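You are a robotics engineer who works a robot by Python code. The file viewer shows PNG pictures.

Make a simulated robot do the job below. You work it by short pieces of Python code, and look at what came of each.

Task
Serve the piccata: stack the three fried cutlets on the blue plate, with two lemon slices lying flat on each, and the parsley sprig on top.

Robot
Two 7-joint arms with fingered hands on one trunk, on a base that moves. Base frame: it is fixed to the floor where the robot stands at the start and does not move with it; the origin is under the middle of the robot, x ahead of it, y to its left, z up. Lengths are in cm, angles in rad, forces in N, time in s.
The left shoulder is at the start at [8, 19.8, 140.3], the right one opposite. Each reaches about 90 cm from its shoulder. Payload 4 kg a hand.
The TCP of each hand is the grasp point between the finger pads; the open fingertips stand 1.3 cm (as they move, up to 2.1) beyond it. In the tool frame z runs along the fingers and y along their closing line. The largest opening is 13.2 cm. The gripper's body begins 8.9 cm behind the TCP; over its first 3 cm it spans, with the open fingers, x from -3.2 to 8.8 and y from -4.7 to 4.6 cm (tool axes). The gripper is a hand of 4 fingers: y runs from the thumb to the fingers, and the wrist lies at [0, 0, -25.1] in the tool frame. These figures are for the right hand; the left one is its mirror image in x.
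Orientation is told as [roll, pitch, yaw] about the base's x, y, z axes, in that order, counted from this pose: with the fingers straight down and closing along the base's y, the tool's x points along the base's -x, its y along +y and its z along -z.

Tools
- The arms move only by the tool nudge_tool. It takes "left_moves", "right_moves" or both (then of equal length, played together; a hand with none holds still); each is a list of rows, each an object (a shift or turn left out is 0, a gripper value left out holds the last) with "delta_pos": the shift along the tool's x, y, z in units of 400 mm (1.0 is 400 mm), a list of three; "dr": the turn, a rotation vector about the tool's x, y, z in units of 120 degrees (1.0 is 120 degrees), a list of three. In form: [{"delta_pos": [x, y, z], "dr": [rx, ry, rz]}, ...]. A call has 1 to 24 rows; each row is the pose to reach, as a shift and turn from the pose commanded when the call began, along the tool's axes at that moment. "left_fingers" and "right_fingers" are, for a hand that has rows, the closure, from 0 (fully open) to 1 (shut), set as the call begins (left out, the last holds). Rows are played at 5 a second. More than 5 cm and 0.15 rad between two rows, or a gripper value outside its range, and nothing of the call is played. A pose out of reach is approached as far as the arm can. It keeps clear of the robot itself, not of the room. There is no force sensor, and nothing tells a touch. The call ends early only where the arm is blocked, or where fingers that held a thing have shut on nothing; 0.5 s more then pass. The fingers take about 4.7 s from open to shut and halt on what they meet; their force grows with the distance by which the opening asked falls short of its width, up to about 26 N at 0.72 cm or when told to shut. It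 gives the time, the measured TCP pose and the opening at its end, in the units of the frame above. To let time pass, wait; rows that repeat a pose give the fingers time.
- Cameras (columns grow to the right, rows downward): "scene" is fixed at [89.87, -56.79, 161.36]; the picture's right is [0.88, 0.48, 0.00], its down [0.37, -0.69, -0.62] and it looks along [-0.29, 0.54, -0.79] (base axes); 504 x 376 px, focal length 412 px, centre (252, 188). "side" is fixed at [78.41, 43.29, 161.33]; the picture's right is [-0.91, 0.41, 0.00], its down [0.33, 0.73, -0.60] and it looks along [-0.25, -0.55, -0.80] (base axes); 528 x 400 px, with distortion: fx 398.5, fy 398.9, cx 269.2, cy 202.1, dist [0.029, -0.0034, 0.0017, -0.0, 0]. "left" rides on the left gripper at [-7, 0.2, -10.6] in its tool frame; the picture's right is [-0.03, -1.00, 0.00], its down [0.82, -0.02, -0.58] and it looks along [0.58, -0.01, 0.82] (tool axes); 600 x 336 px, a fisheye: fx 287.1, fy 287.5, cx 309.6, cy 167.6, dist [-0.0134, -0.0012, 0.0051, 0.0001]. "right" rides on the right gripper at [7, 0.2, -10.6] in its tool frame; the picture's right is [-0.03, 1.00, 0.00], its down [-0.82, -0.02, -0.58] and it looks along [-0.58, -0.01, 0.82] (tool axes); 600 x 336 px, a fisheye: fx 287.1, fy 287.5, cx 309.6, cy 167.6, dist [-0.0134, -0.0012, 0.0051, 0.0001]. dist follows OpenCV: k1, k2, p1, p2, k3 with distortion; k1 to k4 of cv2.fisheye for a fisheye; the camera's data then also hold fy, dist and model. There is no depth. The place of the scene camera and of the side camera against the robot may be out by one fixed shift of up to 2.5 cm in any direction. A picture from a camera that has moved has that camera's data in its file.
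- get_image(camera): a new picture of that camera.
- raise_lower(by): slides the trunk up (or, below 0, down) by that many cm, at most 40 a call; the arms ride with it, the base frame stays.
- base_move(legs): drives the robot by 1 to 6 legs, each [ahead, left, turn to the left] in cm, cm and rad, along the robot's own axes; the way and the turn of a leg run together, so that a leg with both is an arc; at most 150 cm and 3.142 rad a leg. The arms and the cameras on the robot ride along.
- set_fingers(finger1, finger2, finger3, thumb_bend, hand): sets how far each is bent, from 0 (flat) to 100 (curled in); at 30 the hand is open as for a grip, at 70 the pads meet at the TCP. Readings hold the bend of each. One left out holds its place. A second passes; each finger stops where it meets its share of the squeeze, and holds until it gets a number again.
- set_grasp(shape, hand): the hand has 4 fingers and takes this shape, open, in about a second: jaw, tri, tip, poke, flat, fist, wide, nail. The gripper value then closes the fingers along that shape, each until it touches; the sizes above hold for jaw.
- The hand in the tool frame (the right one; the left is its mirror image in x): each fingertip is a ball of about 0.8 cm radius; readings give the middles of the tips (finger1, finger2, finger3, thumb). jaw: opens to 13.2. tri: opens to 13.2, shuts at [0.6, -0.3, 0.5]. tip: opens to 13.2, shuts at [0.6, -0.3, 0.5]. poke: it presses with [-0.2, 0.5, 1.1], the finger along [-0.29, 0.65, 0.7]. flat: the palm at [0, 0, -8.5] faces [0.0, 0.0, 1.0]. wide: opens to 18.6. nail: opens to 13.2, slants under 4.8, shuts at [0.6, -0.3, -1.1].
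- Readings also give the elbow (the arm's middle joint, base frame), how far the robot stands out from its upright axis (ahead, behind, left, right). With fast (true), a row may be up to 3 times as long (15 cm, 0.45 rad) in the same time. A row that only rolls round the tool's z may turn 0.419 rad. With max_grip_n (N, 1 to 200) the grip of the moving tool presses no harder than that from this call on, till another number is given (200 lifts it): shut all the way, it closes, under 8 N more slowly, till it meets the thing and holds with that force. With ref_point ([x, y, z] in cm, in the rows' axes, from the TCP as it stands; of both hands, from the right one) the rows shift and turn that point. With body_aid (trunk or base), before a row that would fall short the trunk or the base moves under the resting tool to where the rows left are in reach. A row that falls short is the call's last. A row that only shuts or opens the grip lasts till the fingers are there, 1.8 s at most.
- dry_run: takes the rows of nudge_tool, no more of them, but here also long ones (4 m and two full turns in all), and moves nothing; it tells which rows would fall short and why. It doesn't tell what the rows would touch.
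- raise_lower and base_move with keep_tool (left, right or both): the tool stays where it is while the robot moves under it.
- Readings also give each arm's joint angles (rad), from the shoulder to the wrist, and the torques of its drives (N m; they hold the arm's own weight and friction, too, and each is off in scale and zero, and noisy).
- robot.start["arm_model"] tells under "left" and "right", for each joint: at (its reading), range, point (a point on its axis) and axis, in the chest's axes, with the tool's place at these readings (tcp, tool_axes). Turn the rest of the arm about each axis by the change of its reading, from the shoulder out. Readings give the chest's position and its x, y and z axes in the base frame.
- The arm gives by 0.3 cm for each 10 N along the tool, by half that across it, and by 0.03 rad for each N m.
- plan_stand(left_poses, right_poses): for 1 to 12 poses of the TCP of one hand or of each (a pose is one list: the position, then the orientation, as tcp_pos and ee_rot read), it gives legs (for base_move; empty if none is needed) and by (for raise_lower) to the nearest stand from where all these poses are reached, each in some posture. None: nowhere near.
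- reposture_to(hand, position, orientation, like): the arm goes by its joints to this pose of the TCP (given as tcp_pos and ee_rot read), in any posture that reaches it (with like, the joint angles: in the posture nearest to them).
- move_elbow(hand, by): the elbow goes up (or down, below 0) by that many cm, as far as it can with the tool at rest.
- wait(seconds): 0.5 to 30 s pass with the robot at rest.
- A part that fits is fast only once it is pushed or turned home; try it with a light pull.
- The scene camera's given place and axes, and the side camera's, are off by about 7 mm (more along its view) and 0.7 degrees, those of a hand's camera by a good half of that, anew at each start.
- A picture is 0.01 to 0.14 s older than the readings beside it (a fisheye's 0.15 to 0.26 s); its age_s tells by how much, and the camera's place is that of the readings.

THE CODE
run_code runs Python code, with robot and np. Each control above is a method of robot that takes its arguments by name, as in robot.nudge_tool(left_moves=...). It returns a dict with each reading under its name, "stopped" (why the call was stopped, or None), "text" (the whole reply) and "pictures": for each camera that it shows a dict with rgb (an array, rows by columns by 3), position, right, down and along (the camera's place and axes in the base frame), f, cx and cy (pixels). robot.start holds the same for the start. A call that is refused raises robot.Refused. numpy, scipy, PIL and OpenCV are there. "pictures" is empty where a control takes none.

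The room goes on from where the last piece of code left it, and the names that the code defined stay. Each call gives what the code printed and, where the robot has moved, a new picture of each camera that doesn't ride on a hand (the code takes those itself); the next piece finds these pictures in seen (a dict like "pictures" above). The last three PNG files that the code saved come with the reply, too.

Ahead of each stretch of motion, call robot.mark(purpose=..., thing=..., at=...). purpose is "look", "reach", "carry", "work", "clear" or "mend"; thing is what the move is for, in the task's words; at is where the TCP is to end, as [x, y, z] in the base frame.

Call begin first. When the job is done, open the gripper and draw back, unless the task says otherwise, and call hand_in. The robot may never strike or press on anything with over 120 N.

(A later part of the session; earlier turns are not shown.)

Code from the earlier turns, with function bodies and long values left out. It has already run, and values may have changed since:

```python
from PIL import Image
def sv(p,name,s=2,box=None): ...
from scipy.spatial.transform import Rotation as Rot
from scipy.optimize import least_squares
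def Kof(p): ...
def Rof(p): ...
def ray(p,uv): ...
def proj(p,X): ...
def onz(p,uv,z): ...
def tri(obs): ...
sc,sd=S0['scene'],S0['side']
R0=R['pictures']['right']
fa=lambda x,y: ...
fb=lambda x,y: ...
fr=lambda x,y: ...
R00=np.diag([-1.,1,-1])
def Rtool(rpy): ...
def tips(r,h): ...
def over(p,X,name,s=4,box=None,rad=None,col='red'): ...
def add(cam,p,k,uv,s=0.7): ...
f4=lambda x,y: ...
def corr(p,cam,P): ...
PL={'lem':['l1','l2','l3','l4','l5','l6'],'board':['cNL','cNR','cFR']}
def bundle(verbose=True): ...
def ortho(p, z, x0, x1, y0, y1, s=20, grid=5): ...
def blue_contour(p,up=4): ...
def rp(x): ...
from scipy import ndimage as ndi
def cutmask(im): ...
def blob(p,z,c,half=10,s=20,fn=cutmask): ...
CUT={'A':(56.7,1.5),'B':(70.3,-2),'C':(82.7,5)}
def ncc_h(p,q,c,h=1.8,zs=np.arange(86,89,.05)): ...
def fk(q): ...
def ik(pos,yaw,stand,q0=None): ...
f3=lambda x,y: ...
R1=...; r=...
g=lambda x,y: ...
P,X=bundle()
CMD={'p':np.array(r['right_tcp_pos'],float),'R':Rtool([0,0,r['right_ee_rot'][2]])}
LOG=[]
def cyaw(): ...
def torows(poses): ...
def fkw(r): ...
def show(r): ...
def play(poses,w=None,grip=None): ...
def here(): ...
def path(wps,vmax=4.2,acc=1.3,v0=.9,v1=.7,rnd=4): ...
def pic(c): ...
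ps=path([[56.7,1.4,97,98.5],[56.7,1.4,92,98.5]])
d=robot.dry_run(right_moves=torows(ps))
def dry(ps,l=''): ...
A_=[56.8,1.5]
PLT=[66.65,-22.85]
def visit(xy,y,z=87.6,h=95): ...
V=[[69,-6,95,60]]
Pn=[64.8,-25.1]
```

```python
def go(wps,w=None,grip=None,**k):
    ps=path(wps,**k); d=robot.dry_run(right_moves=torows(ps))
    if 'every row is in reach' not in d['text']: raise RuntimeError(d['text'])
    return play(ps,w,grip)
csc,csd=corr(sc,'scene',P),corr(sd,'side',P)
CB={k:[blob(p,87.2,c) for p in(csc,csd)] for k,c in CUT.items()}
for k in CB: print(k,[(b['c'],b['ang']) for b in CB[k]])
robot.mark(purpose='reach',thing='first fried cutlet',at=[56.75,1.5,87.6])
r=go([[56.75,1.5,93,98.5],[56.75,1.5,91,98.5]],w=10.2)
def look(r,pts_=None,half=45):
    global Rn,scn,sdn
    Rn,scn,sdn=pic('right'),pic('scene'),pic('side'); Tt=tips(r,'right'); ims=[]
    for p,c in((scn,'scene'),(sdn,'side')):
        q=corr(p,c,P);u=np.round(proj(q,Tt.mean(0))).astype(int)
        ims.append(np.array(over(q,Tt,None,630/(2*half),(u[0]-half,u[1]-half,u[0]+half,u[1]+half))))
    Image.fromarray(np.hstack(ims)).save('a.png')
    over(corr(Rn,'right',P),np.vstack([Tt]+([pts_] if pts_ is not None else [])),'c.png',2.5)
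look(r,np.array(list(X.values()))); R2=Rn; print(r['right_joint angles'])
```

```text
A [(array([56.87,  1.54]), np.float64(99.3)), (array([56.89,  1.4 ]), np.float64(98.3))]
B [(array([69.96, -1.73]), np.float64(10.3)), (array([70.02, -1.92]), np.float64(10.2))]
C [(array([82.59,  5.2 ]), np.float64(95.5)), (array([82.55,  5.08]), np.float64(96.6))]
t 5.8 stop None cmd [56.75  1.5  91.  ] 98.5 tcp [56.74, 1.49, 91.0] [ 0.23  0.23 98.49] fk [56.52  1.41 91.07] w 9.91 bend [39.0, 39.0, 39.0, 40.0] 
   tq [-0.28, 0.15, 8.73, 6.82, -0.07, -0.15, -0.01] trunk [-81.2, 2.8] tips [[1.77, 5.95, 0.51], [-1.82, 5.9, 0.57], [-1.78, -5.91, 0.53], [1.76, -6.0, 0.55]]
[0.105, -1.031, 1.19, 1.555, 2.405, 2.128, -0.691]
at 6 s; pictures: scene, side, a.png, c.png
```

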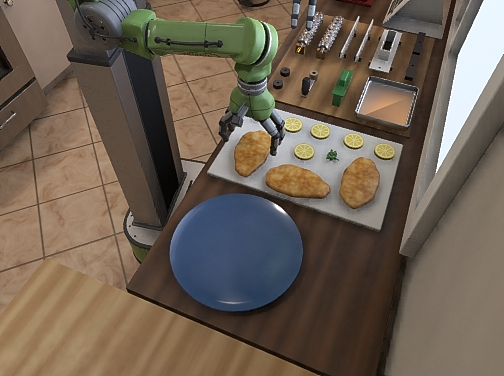

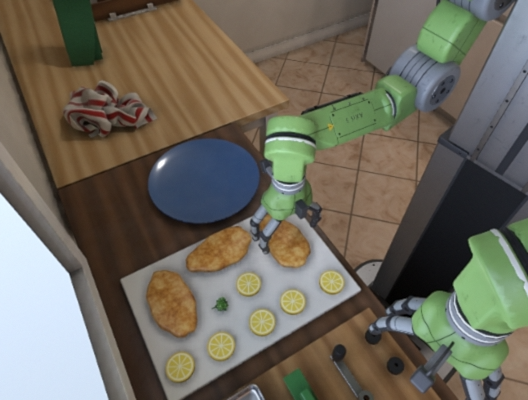

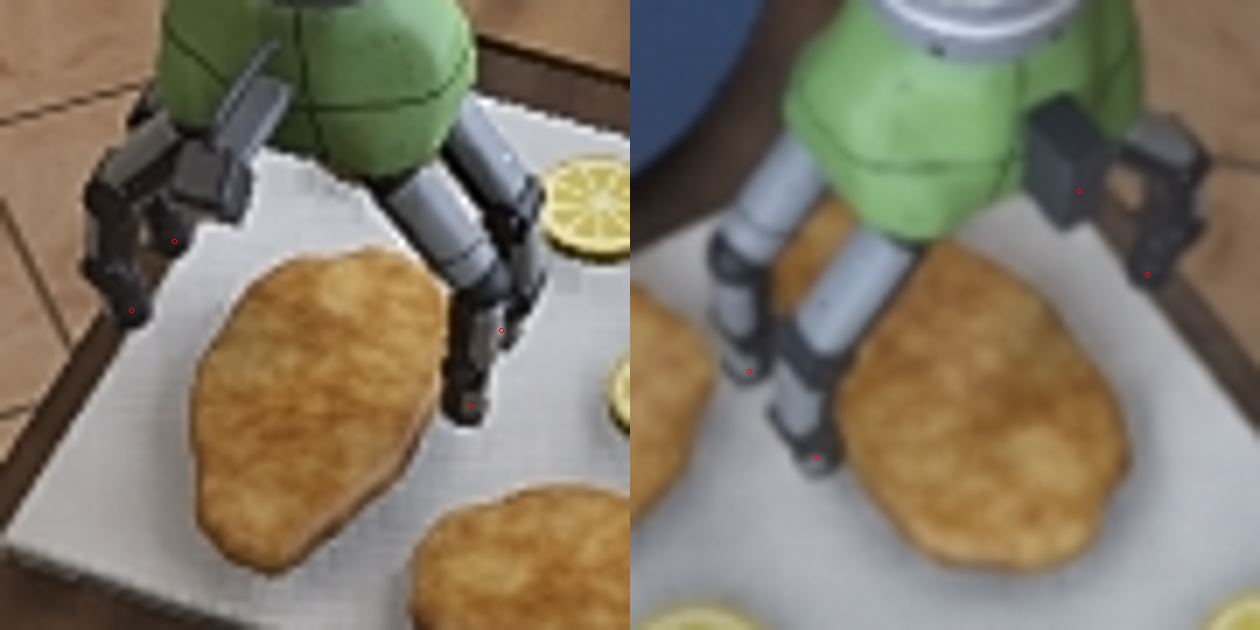

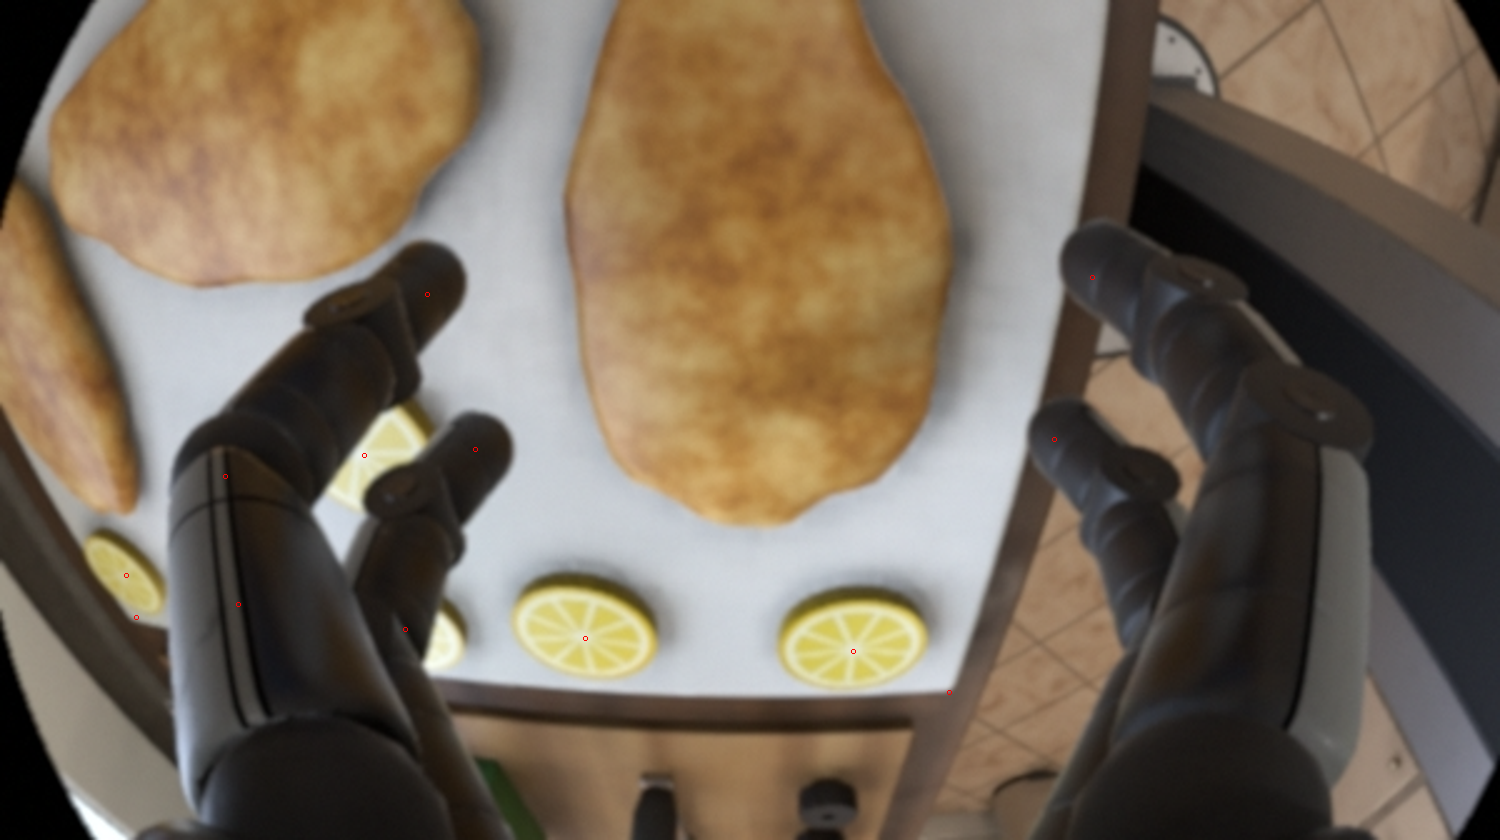

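```python
for k,u in {'l2':(585,634),'l1':(854,647.5),'l5':(124,577),'cNL':(949,690)}.items(): add('right',R2,k,g(*u),.8 if k!='l5' else 1.5)
P,X=bundle()
zb=np.mean([X[k][2] for k in PL['board']]);print(zb)
r=go([[56.75,1.5,zb+1.42,98.5]],v0=1.2,v1=.4,acc=.7)
r=play([here()],w=0,grip=9)
look(r)
```

```text
scene [-0.09 -0.03  0.47] [-0.49 -0.25 -0.58]
side [-0.18 -0.1   0.11] [ 0.15 -0.05 -0.09]
right [0.28 0.39 0.45] [0.02 0.1  0.13]
left [-0.19  0.13  0.83] [-0.   -0.04 -0.06]
[-0.09 -1.28 -0.74]
cFL [88.01 22.32 86.07] [0.18 0.19 0.13]
cFR [90.97 -4.31 86.09] [0.14 0.15 0.13]
cNL [47.53 17.74 86.08] [0.1  0.11 0.12]
cNR [50.56 -8.95 86.07] [0.1  0.1  0.13]
l1 [52.23 14.06 86.9 ] [0.08 0.1  0.12]
l2 [61.26 14.63 86.89] [0.07 0.08 0.12]
l3 [68.32 15.91 86.9 ] [0.09 0.09 0.13]
l4 [76.88 16.9  86.89] [0.11 0.1  0.13]
l5 [84.68 17.31 86.9 ] [0.12 0.11 0.13]
l6 [67.7   7.67 86.9 ] [0.08 0.09 0.13]
pars [74.13  9.54 86.91] [0.21 0.2  0.32]
big [] rms 0.4144984769297434
86.07832408561686
t 6.9 stop None cmd [56.75  1.5  87.5 ] 98.5 tcp [56.7, 1.42, 87.58] [ 0.11  0.23 98.38] fk [56.61  1.49 87.59] w 9.88 bend [39.0, 39.0, 39.0, 40.0] 
   tq [-0.48, 0.48, 7.89, 5.22, -0.01, -0.02, -0.08] trunk [-81.0, 3.0] tips [[1.77, 5.95, 0.51], [-1.82, 5.9, 0.57], [-1.78, -5.91, 0.53], [1.76, -6.0, 0.55]]
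t 9.1 stop None cmd [56.75  1.5  87.5 ] 98.5 tcp [56.59, 1.54, 87.62] [ 0.23  0.11 98.38] fk [56.59  1.54 87.66] w 7.54 bend [48.0, 46.0, 46.0, 48.0] 
   tq [-0.29, -0.27, 7.38, 5.19, -0.18, -0.22, -0.13] trunk [-81.0, 3.0] tips [[1.81, 4.45, 0.55], [-1.81, 4.75, 0.49], [-1.77, -4.88, 0.47], [1.8, -4.59, 0.52]]
at 9 s; pictures: scene, side, a.png, c.png
```

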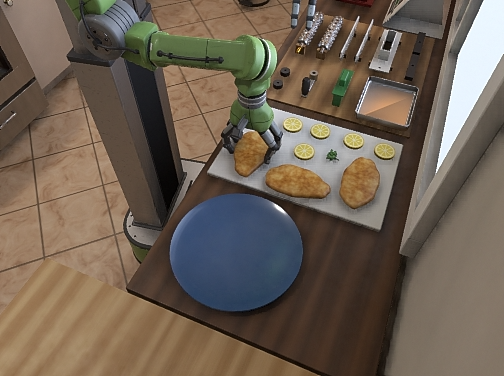

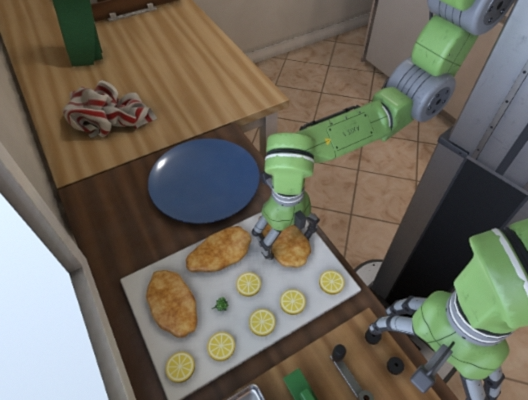

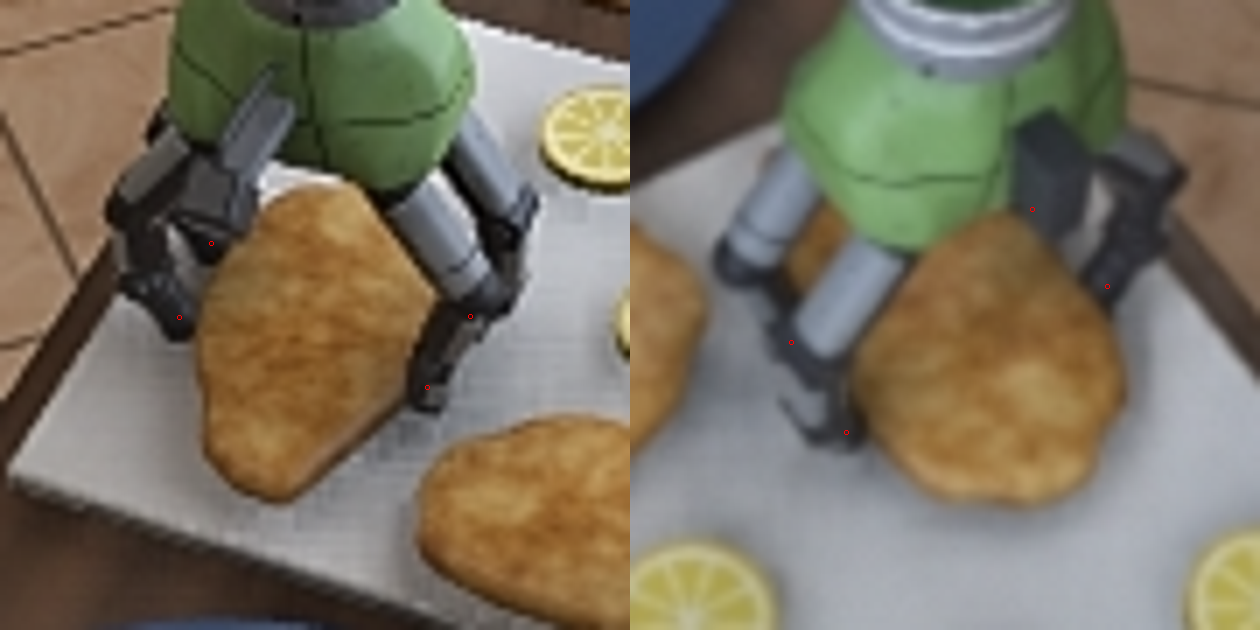

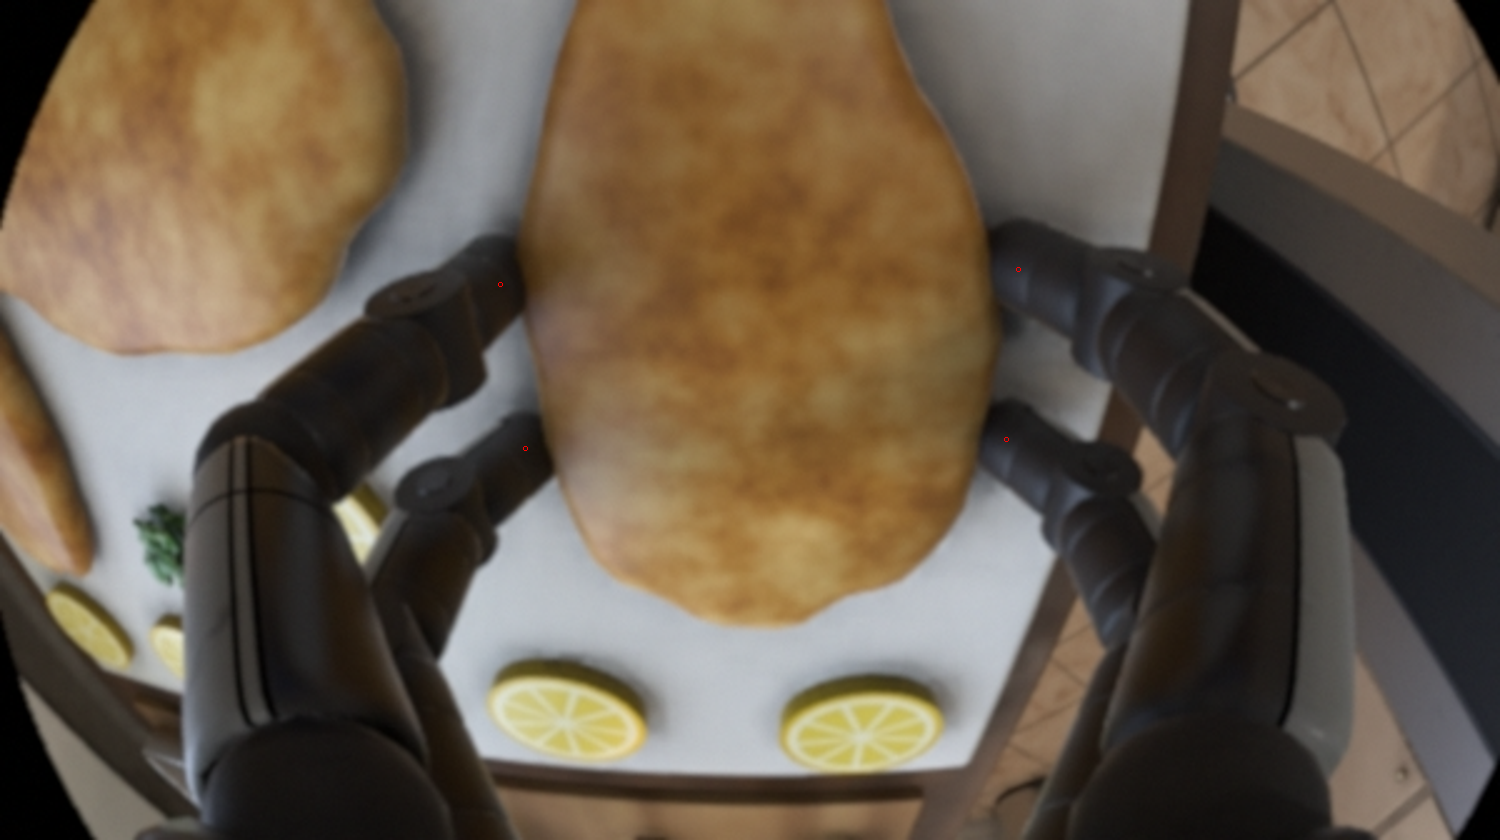

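```python
RA=Rn
csc,csd,cR0=corr(sc,'scene',P),corr(sd,'side',P),corr(R0,'right',P)
CC=[(p,blue_contour(p)) for p in (csc,csd,cR0)]
s=least_squares(rp,[63,-22,87,13],loss='soft_l1',f_scale=.1);print(s.x); PLT=[float(s.x[0]),float(s.x[1])]
robot.mark(purpose='carry',thing='first fried cutlet',at=PLT+[87.2])
r=go([[56.75,1.5,92.5,98.5],[64.5,-9,93,76],PLT+[92.5,50],PLT+[87.8,50]],vmax=3.5,acc=1.0,v0=.7,v1=.4,rnd=3)
look(r); print(r['right_joint angles'])
```

```text
[ 66.75 -22.95  86.78  13.51]
t 13.8 stop None cmd [ 66.75 -22.95  87.8 ] 50.0 tcp [66.71, -23.0, 87.83] [ 0.    0.11 50.25] fk [ 66.55 -23.03  87.9 ] w 7.5 bend [48.0, 47.0, 46.0, 48.0] 
   tq [-0.63, 8.7, 11.15, 6.96, -0.22, -0.06, -0.09] trunk [-81.0, 3.0] tips [[1.81, 4.45, 0.55], [-1.81, 4.75, 0.49], [-1.77, -4.88, 0.47], [1.8, -4.59, 0.52]]
[0.855, -0.129, 0.513, 1.438, 2.297, 2.299, -0.707]
at 14 s; pictures: scene, side, a.png, c.png
```

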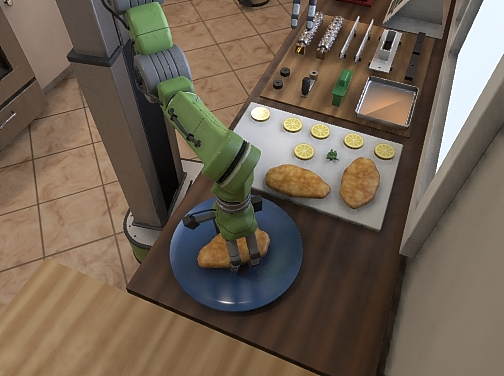

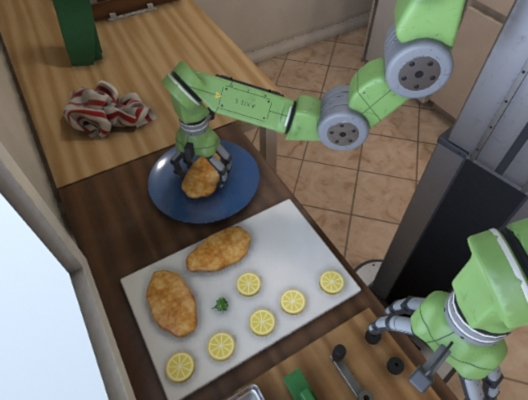

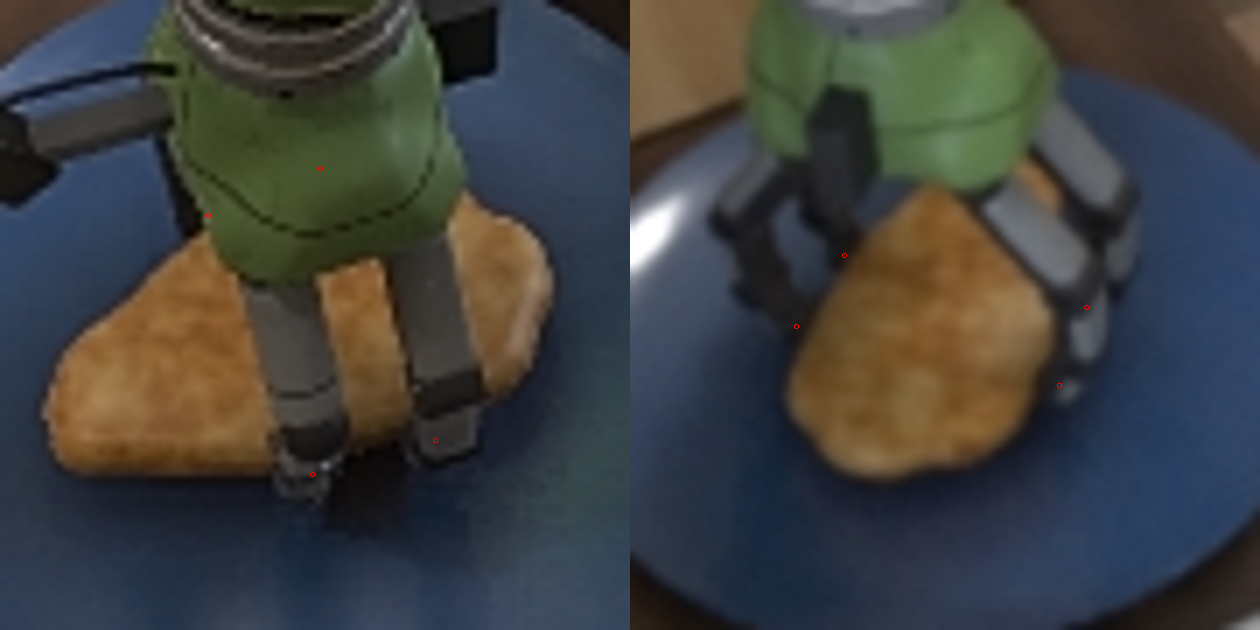

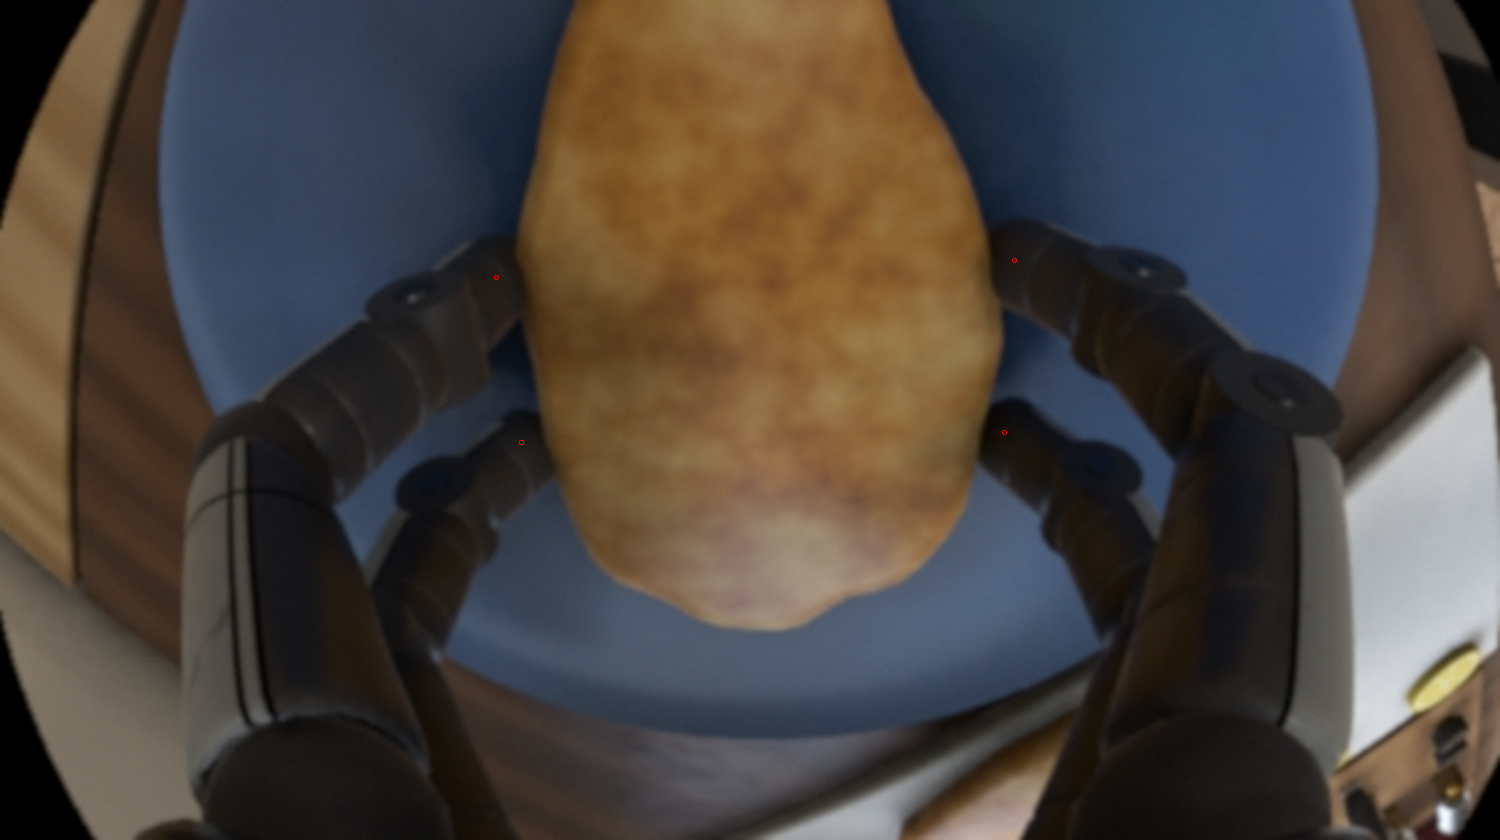

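```python
RAp=Rn
def load(r): return sum(r['right_joint torques'][1:4])
t0=load(r)
for z in [87.35,87.1,86.85,86.65]:
    r=play([PLT+[z,50]]); print('  drop',round(t0-load(r),2))
    if t0-load(r)>2.2: break
look(r)
```

```text
t 14.3 stop None cmd [ 66.75 -22.95  87.35] 50.0 tcp [66.71, -23.15, 87.38] [ 0.    0.11 50.25] fk [ 66.61 -23.    87.56] w 7.5 bend [48.0, 47.0, 46.0, 48.0] 
   tq [-0.54, 9.35, 10.88, 7.03, -0.12, -0.16, -0.02] trunk [-81.0, 3.0] tips [[1.81, 4.45, 0.55], [-1.81, 4.75, 0.49], [-1.77, -4.88, 0.47], [1.8, -4.59, 0.52]]
  drop -0.45
t 15.0 stop None cmd [ 66.75 -22.95  87.1 ] 50.0 tcp [66.73, -23.09, 87.2] [ 0.    0.11 50.25] fk [ 66.57 -23.03  87.32] w 7.5 bend [48.0, 47.0, 46.0, 48.0] 
   tq [-0.53, 8.57, 10.22, 7.11, -0.05, -0.16, 0.0] trunk [-81.0, 3.0] tips [[1.81, 4.45, 0.55], [-1.81, 4.75, 0.49], [-1.77, -4.88, 0.47], [1.8, -4.59, 0.52]]
  drop 0.91
t 15.4 stop None cmd [ 66.75 -22.95  86.85] 50.0 tcp [66.63, -22.97, 87.05] [ 0.    0.23 50.25] fk [ 66.49 -23.08  87.11] w 7.5 bend [48.0, 47.0, 46.0, 48.0] 
   tq [-0.27, 8.97, 9.74, 6.08, -0.13, -0.18, -0.06] trunk [-81.0, 3.0] tips [[1.81, 4.45, 0.55], [-1.81, 4.75, 0.49], [-1.77, -4.88, 0.47], [1.8, -4.59, 0.52]]
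  drop 2.02
t 15.7 stop None cmd [ 66.75 -22.95  86.65] 50.0 tcp [66.62, -22.97, 87.04] [ 0.11  0.11 50.25] fk [ 66.56 -23.07  87.14] w 7.49 bend [48.0, 47.0, 46.0, 48.0] 
   tq [-0.24, 7.61, 8.34, 4.73, -0.11, -0.39, -0.09] trunk [-81.0, 3.0] tips [[1.81, 4.45, 0.55], [-1.81, 4.75, 0.49], [-1.77, -4.88, 0.47], [1.8, -4.59, 0.52]]
  drop 6.13
at 16 s; pictures: scene, side, a.png, c.png
```

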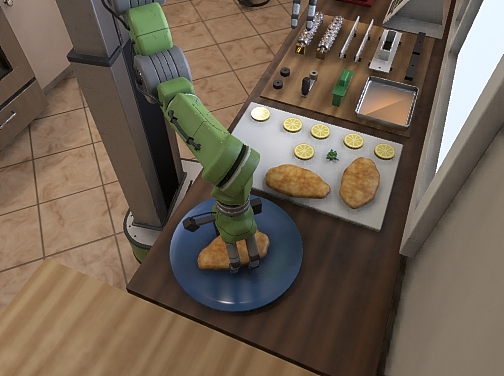

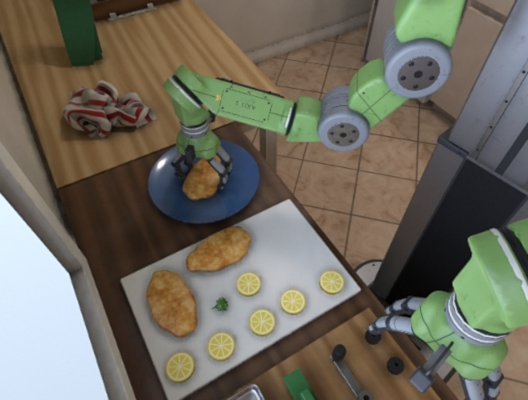

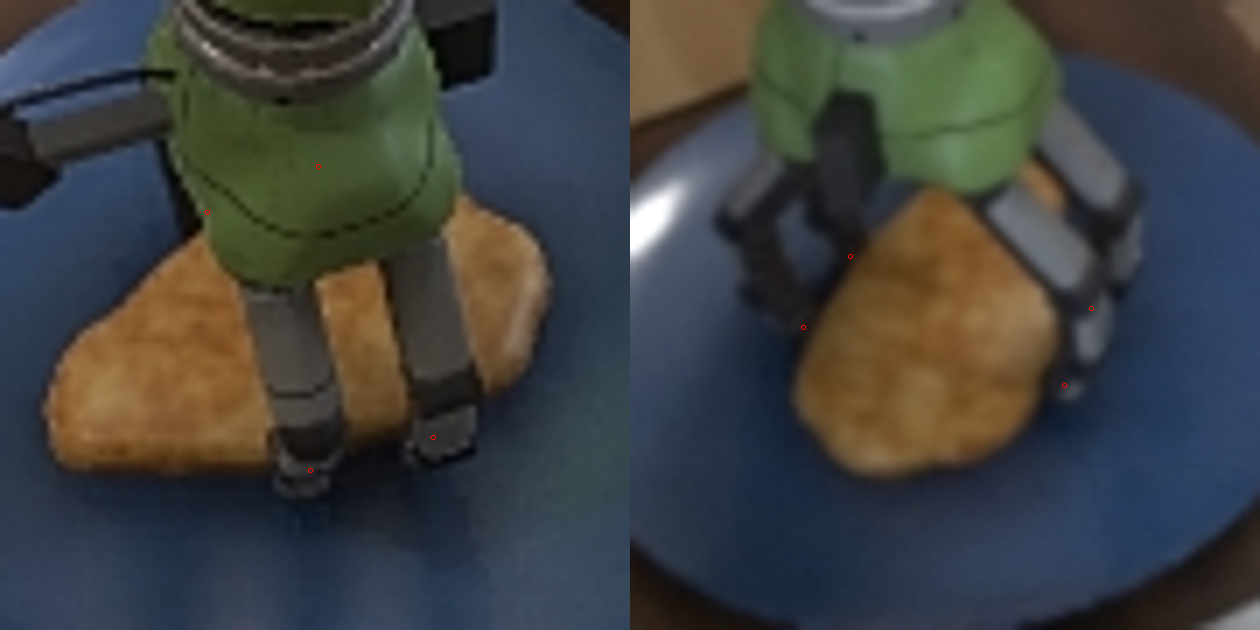

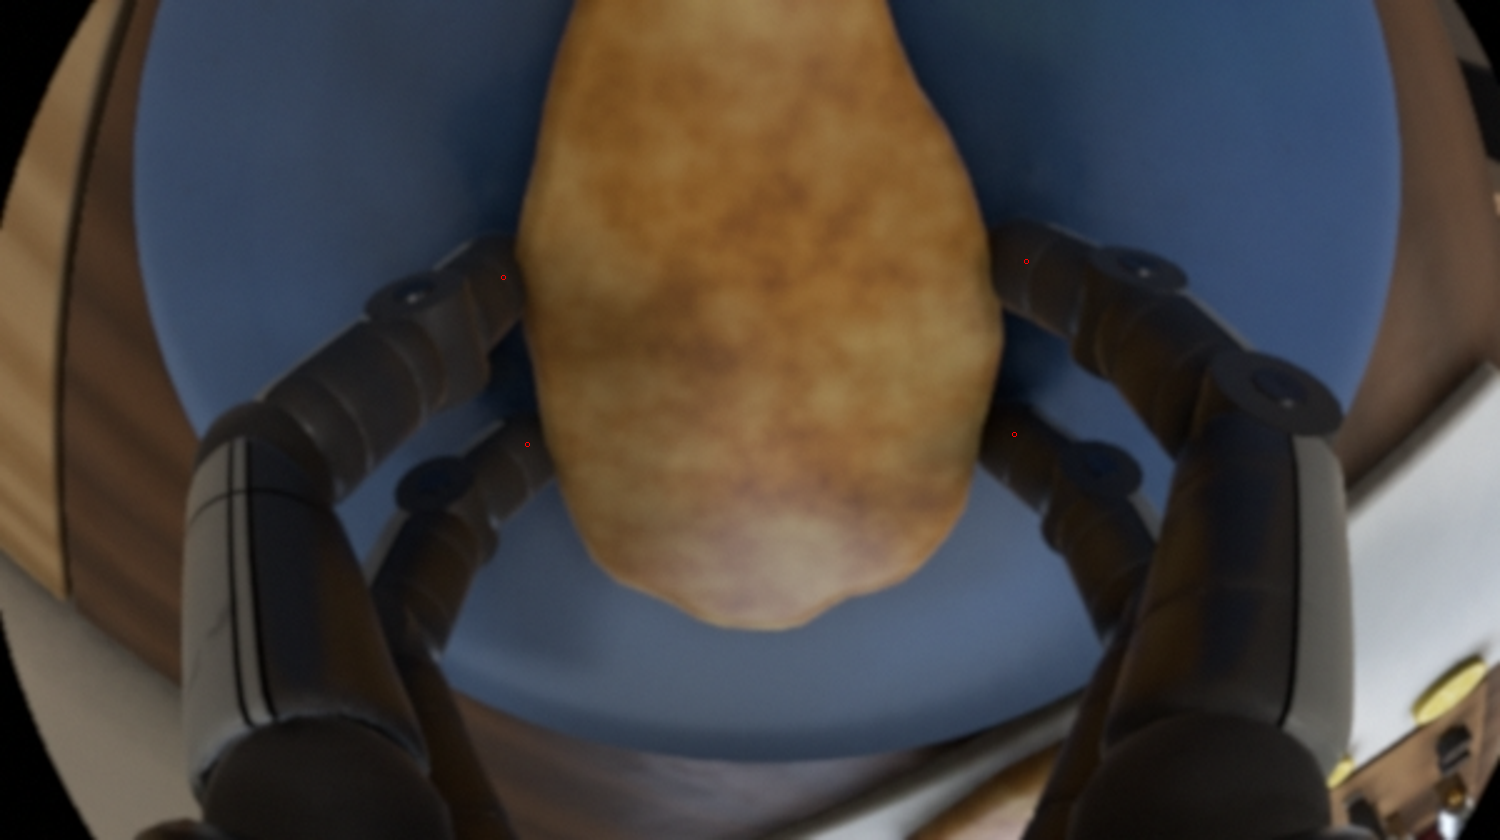

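```python
robot.mark(purpose='clear',thing='first fried cutlet',at=PLT+[91])
r=play([PLT+[87.0,50],PLT+[87.05,50],PLT+[87.1,50]],w=9.6)
assert r['right_width']>8.6
r=go([PLT+[91,50]],v1=1.2)
Rtop1=pic('right')
l=[float(v) for v in X['l6'][:2]]
robot.mark(purpose='reach',thing='lemon slice',at=l+[87.5])
r=go([[68,-9,93,50],l+[92.5,48],l+[89.3,48]],w=5.8,rnd=3)
look(r,np.array(list(X.values()))); print(r['right_joint angles'])
```

```text
t 16.8 stop None cmd [ 66.75 -22.95  87.1 ] 50.0 tcp [66.51, -22.96, 87.08] [ 0.    0.11 50.25] fk [ 66.48 -23.02  87.29] w 8.95 bend [42.0, 41.0, 41.0, 44.0] 
   tq [-0.58, 8.07, 10.03, 6.69, -0.15, -0.15, -0.03] trunk [-81.0, 3.0] tips [[1.79, 5.36, 0.63], [-1.74, 5.57, 0.45], [-1.81, -5.61, 0.48], [1.72, -5.44, 0.47]]
t 17.8 stop None cmd [ 66.75 -22.95  91.  ] 50.0 tcp [66.46, -22.97, 90.96] [-0.11  0.11 50.25] fk [ 66.41 -23.03  91.17] w 9.16 bend [41.0, 41.0, 41.0, 43.0] 
   tq [-0.58, 8.72, 10.77, 6.06, -0.18, -0.02, -0.06] trunk [-81.0, 3.0] tips [[1.82, 5.58, 0.54], [-1.79, 5.64, 0.54], [-1.81, -5.61, 0.48], [1.79, -5.58, 0.55]]
t 20.9 stop None cmd [67.7   7.67 89.3 ] 48.0 tcp [67.58, 7.54, 89.2] [ 0.17  0.23 48.19] fk [67.53  7.65 89.45] w 5.73 bend [52.0, 52.0, 53.0, 53.0] 
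   tq [-0.58, 7.56, 9.19, 6.23, -0.05, -0.15, -0.07] trunk [-81.0, 3.0] tips [[1.81, 3.71, 0.48], [-1.81, 3.73, 0.5], [-1.79, -3.6, 0.5], [1.87, -3.63, 0.49]]
[-0.009, -0.176, 0.422, 1.662, 2.185, 2.461, 0.077]
at 21 s; pictures: scene, side, a.png, c.png
```

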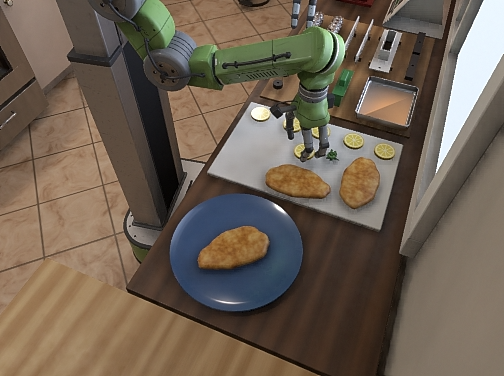

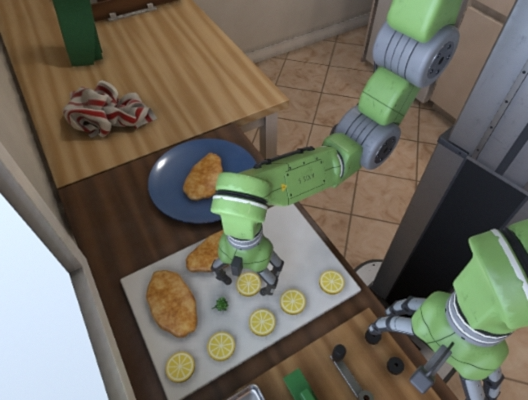

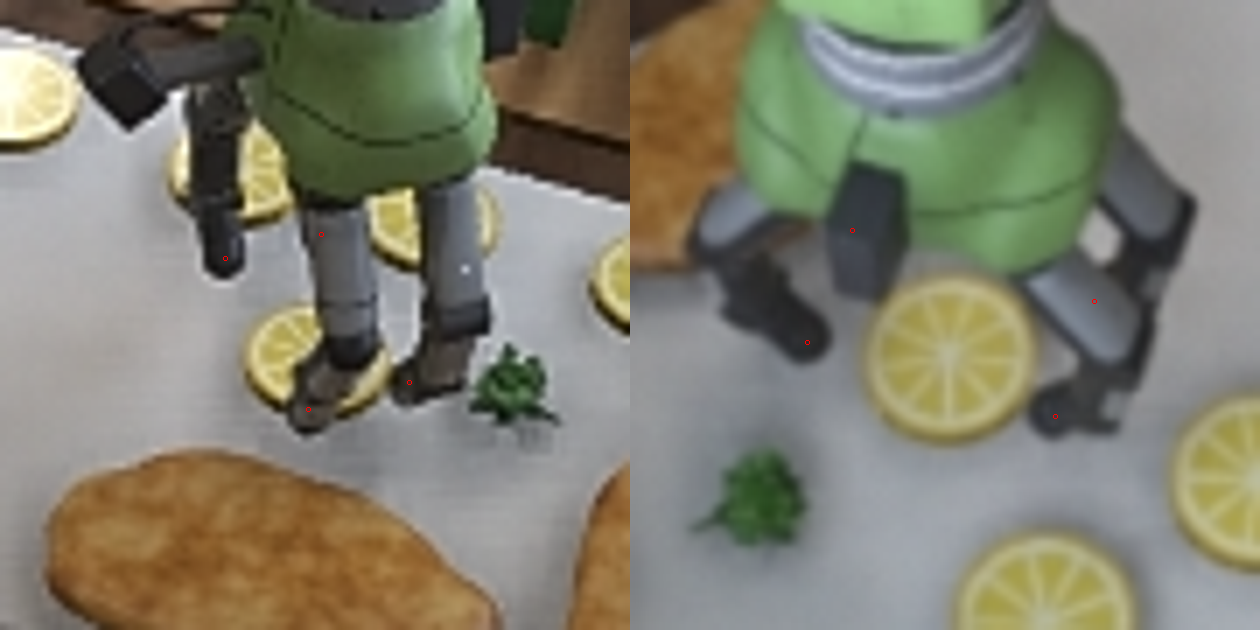

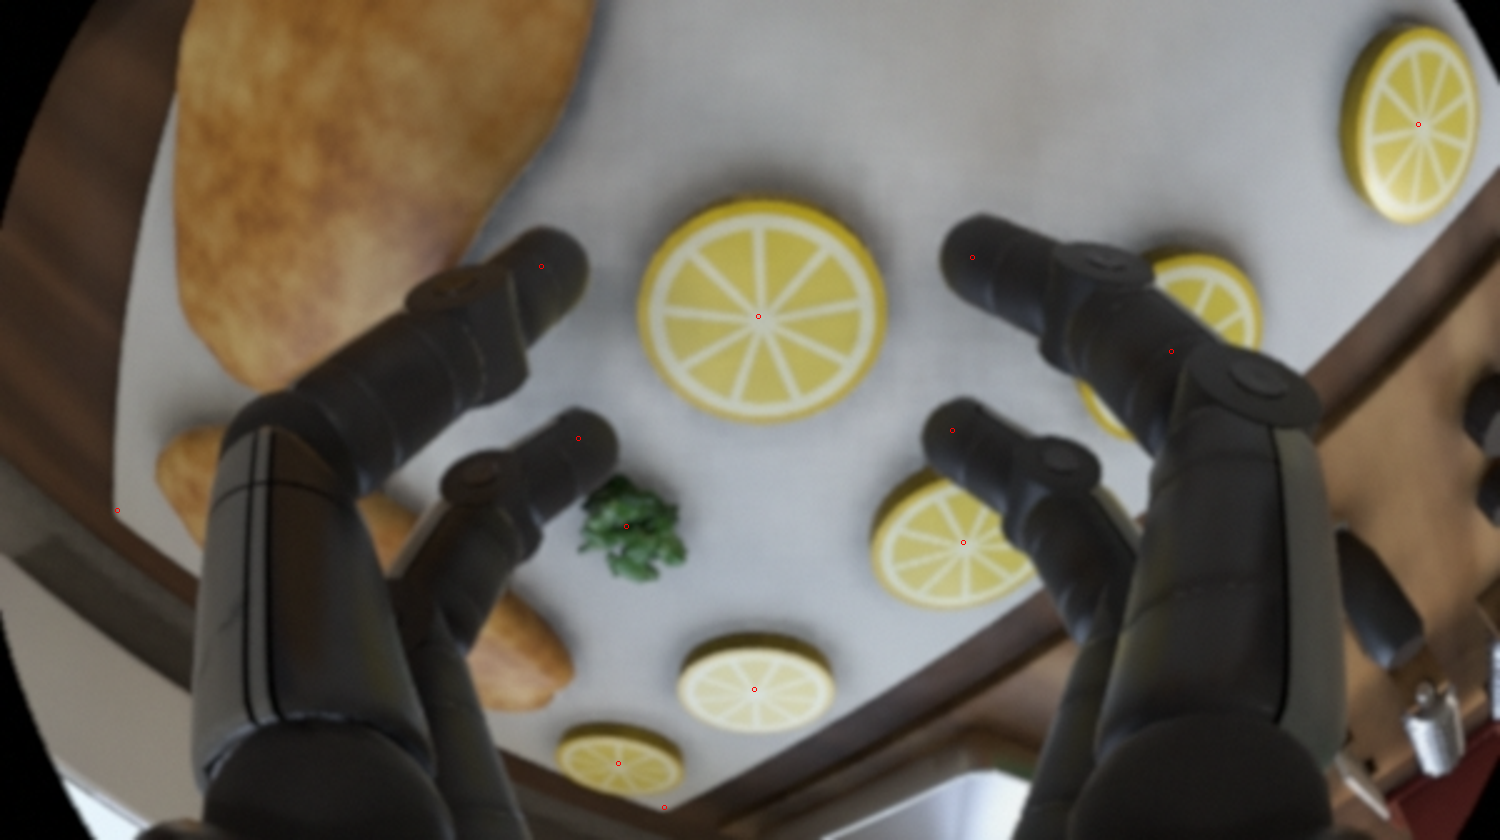

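```python
R3=Rn
CMD['p']+=np.array([-.13,-.05,0])
c1,c2=corr(scn,'scene',P),corr(sdn,'side',P)
print(blob(c1,86.6,PLT));print(blob(c2,86.6,PLT))
ax=np.array([np.cos(np.radians(50)),np.sin(np.radians(50))])
print([ncc_h(c1,c2,np.array(PLT)+t*ax,1.6) for t in(-4,-2,0,2,3.5)])
r=go([l+[87.5,48]],v0=.9,v1=.3,acc=.4)
r=play([here()],w=0,grip=6)
look(r)
```

```text
{'c': array([ 66.42, -23.12]), 'ang': np.float64(51.1), 'u': array([-7.95,  6.98]), 'w': array([-3.51,  3.84, -3.72,  4.12, -3.9 ,  3.99]), 'area': 90.9}
{'c': array([ 66.76, -23.35]), 'ang': np.float64(52.3), 'u': array([-7.8 ,  7.06]), 'w': array([-3.41,  3.2 , -3.64,  3.14, -3.82,  3.42]), 'area': 86.8}
[(np.float64(87.15), np.float64(0.89)), (np.float64(87.15), np.float64(0.93)), (np.float64(87.15), np.float64(0.92)), (np.float64(87.1), np.float64(0.94)), (np.float64(87.15), np.float64(0.97))]
t 21.8 stop None cmd [67.7   7.67 87.5 ] 48.0 tcp [67.6, 7.51, 87.62] [ 0.17  0.17 48.19] fk [67.64  7.73 87.78] w 5.74 bend [52.0, 52.0, 53.0, 53.0] 
   tq [-0.08, 6.34, 8.12, 5.83, -0.2, -0.22, -0.11] trunk [-81.0, 3.0] tips [[1.81, 3.71, 0.48], [-1.81, 3.73, 0.5], [-1.79, -3.6, 0.5], [1.87, -3.63, 0.49]]
t 23.6 stop None cmd [67.7   7.67 87.5 ] 48.0 tcp [67.57, 7.49, 87.6] [ 0.17  0.23 48.19] fk [67.55  7.71 87.69] w 3.04 bend [61.0, 59.0, 61.0, 62.0] 
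   tq [-0.84, 6.59, 8.48, 5.54, -0.31, -0.21, -0.04] trunk [-81.0, 3.0] tips [[1.82, 2.32, 0.52], [-1.77, 2.58, 0.49], [-1.8, -2.41, 0.48], [1.99, -2.14, 0.43]]
at 24 s; pictures: scene, side, a.png, c.png
```

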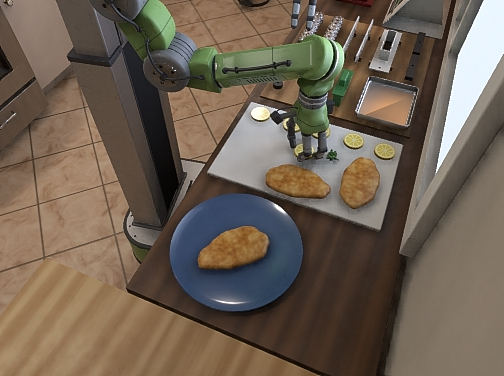

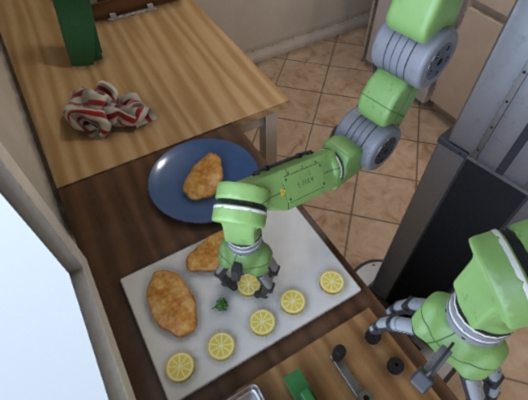

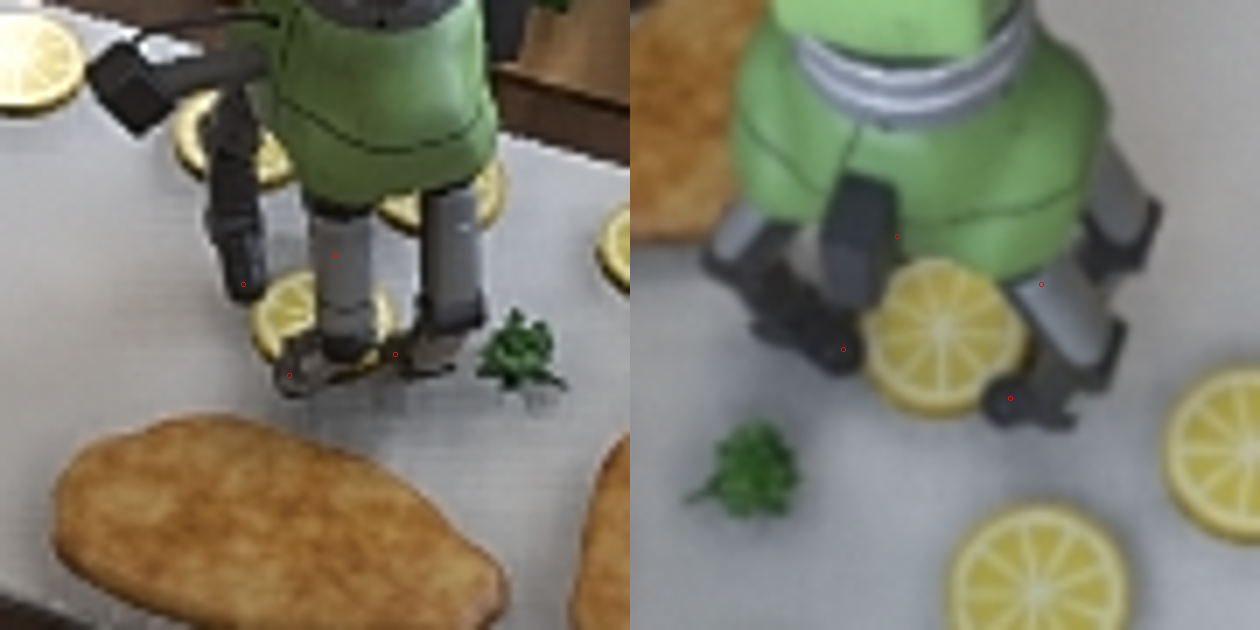

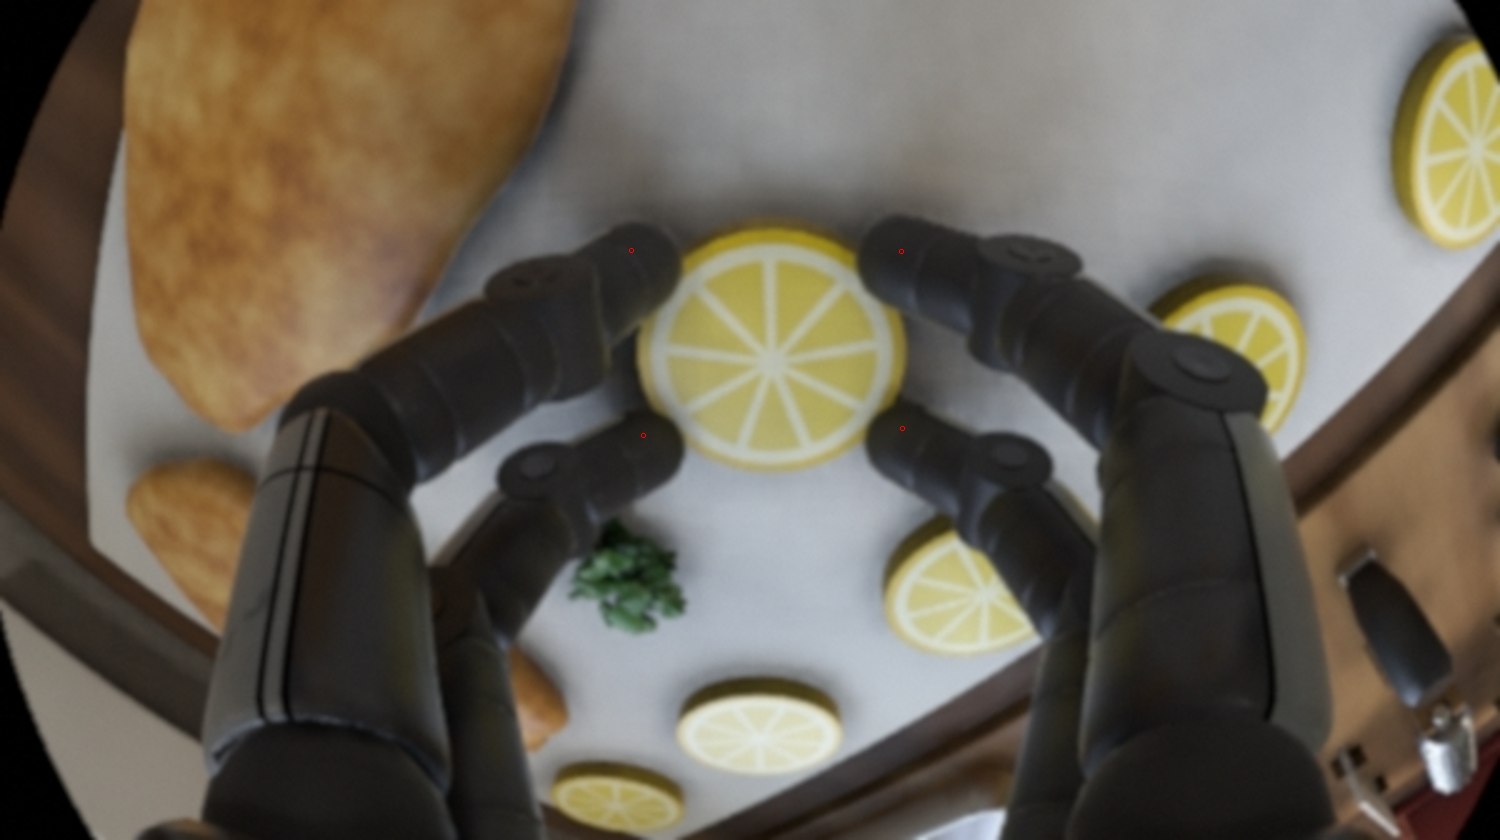

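```python
def lemmask(im):
    im=im.astype(float); return (im[...,1]-im[...,2]>28)&(im[...,1]>0.86*im[...,0])&(im[...,0]>.9*im[...,1])&(im[...,0]>70)
def inhand(p):
    m=lemmask(np.asarray(p['rgb'])); m=ndi.binary_fill_holes(ndi.binary_closing(m,iterations=5)); m[190:]=False
    lab,n=ndi.label(m)
    if lab[140,308]==0: return np.zeros(3)
    i,j=np.nonzero(lab==lab[140,308]); return np.array([j.mean(),i.mean(),np.sqrt(len(i)/np.pi)])
h0=inhand(Rn)
ST=np.array([66.6,-23.1]); ax=np.array([np.cos(np.radians(51)),np.sin(np.radians(51))])
t=[float(v) for v in ST-2.75*ax]
robot.mark(purpose='carry',thing='lemon slice',at=t+[88.65])
r=go([l+[90,48]],v0=.5,acc=.4,v1=.9)
h1=inhand(pic('right'));print(h0,h1)
if np.abs(h1-h0).max()<3:
    r=go([l+[93,48],[67.5,-10,93.5,50],t+[93,51],t+[88.65,51]],vmax=3.8,acc=1.0,v1=.35,rnd=3)
look(r);print(inhand(Rn))
```

```text
t 24.9 stop None cmd [67.7   7.67 90.  ] 48.0 tcp [67.66, 7.56, 90.07] [ 0.17  0.23 48.19] fk [67.56  7.68 90.12] w 2.8 bend [63.0, 62.0, 62.0, 63.0] 
   tq [-0.67, 7.74, 9.64, 6.18, -0.2, 0.0, -0.08] trunk [-81.0, 3.0] tips [[1.78, 2.04, 0.43], [-1.83, 2.18, 0.4], [-1.79, -2.21, 0.53], [1.91, -1.73, 0.38]]
[309.14 139.63  49.42] [308.42 135.36  46.17]
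[308.93 135.12  45.56]
at 25 s; pictures: scene, side, a.png, c.png
```

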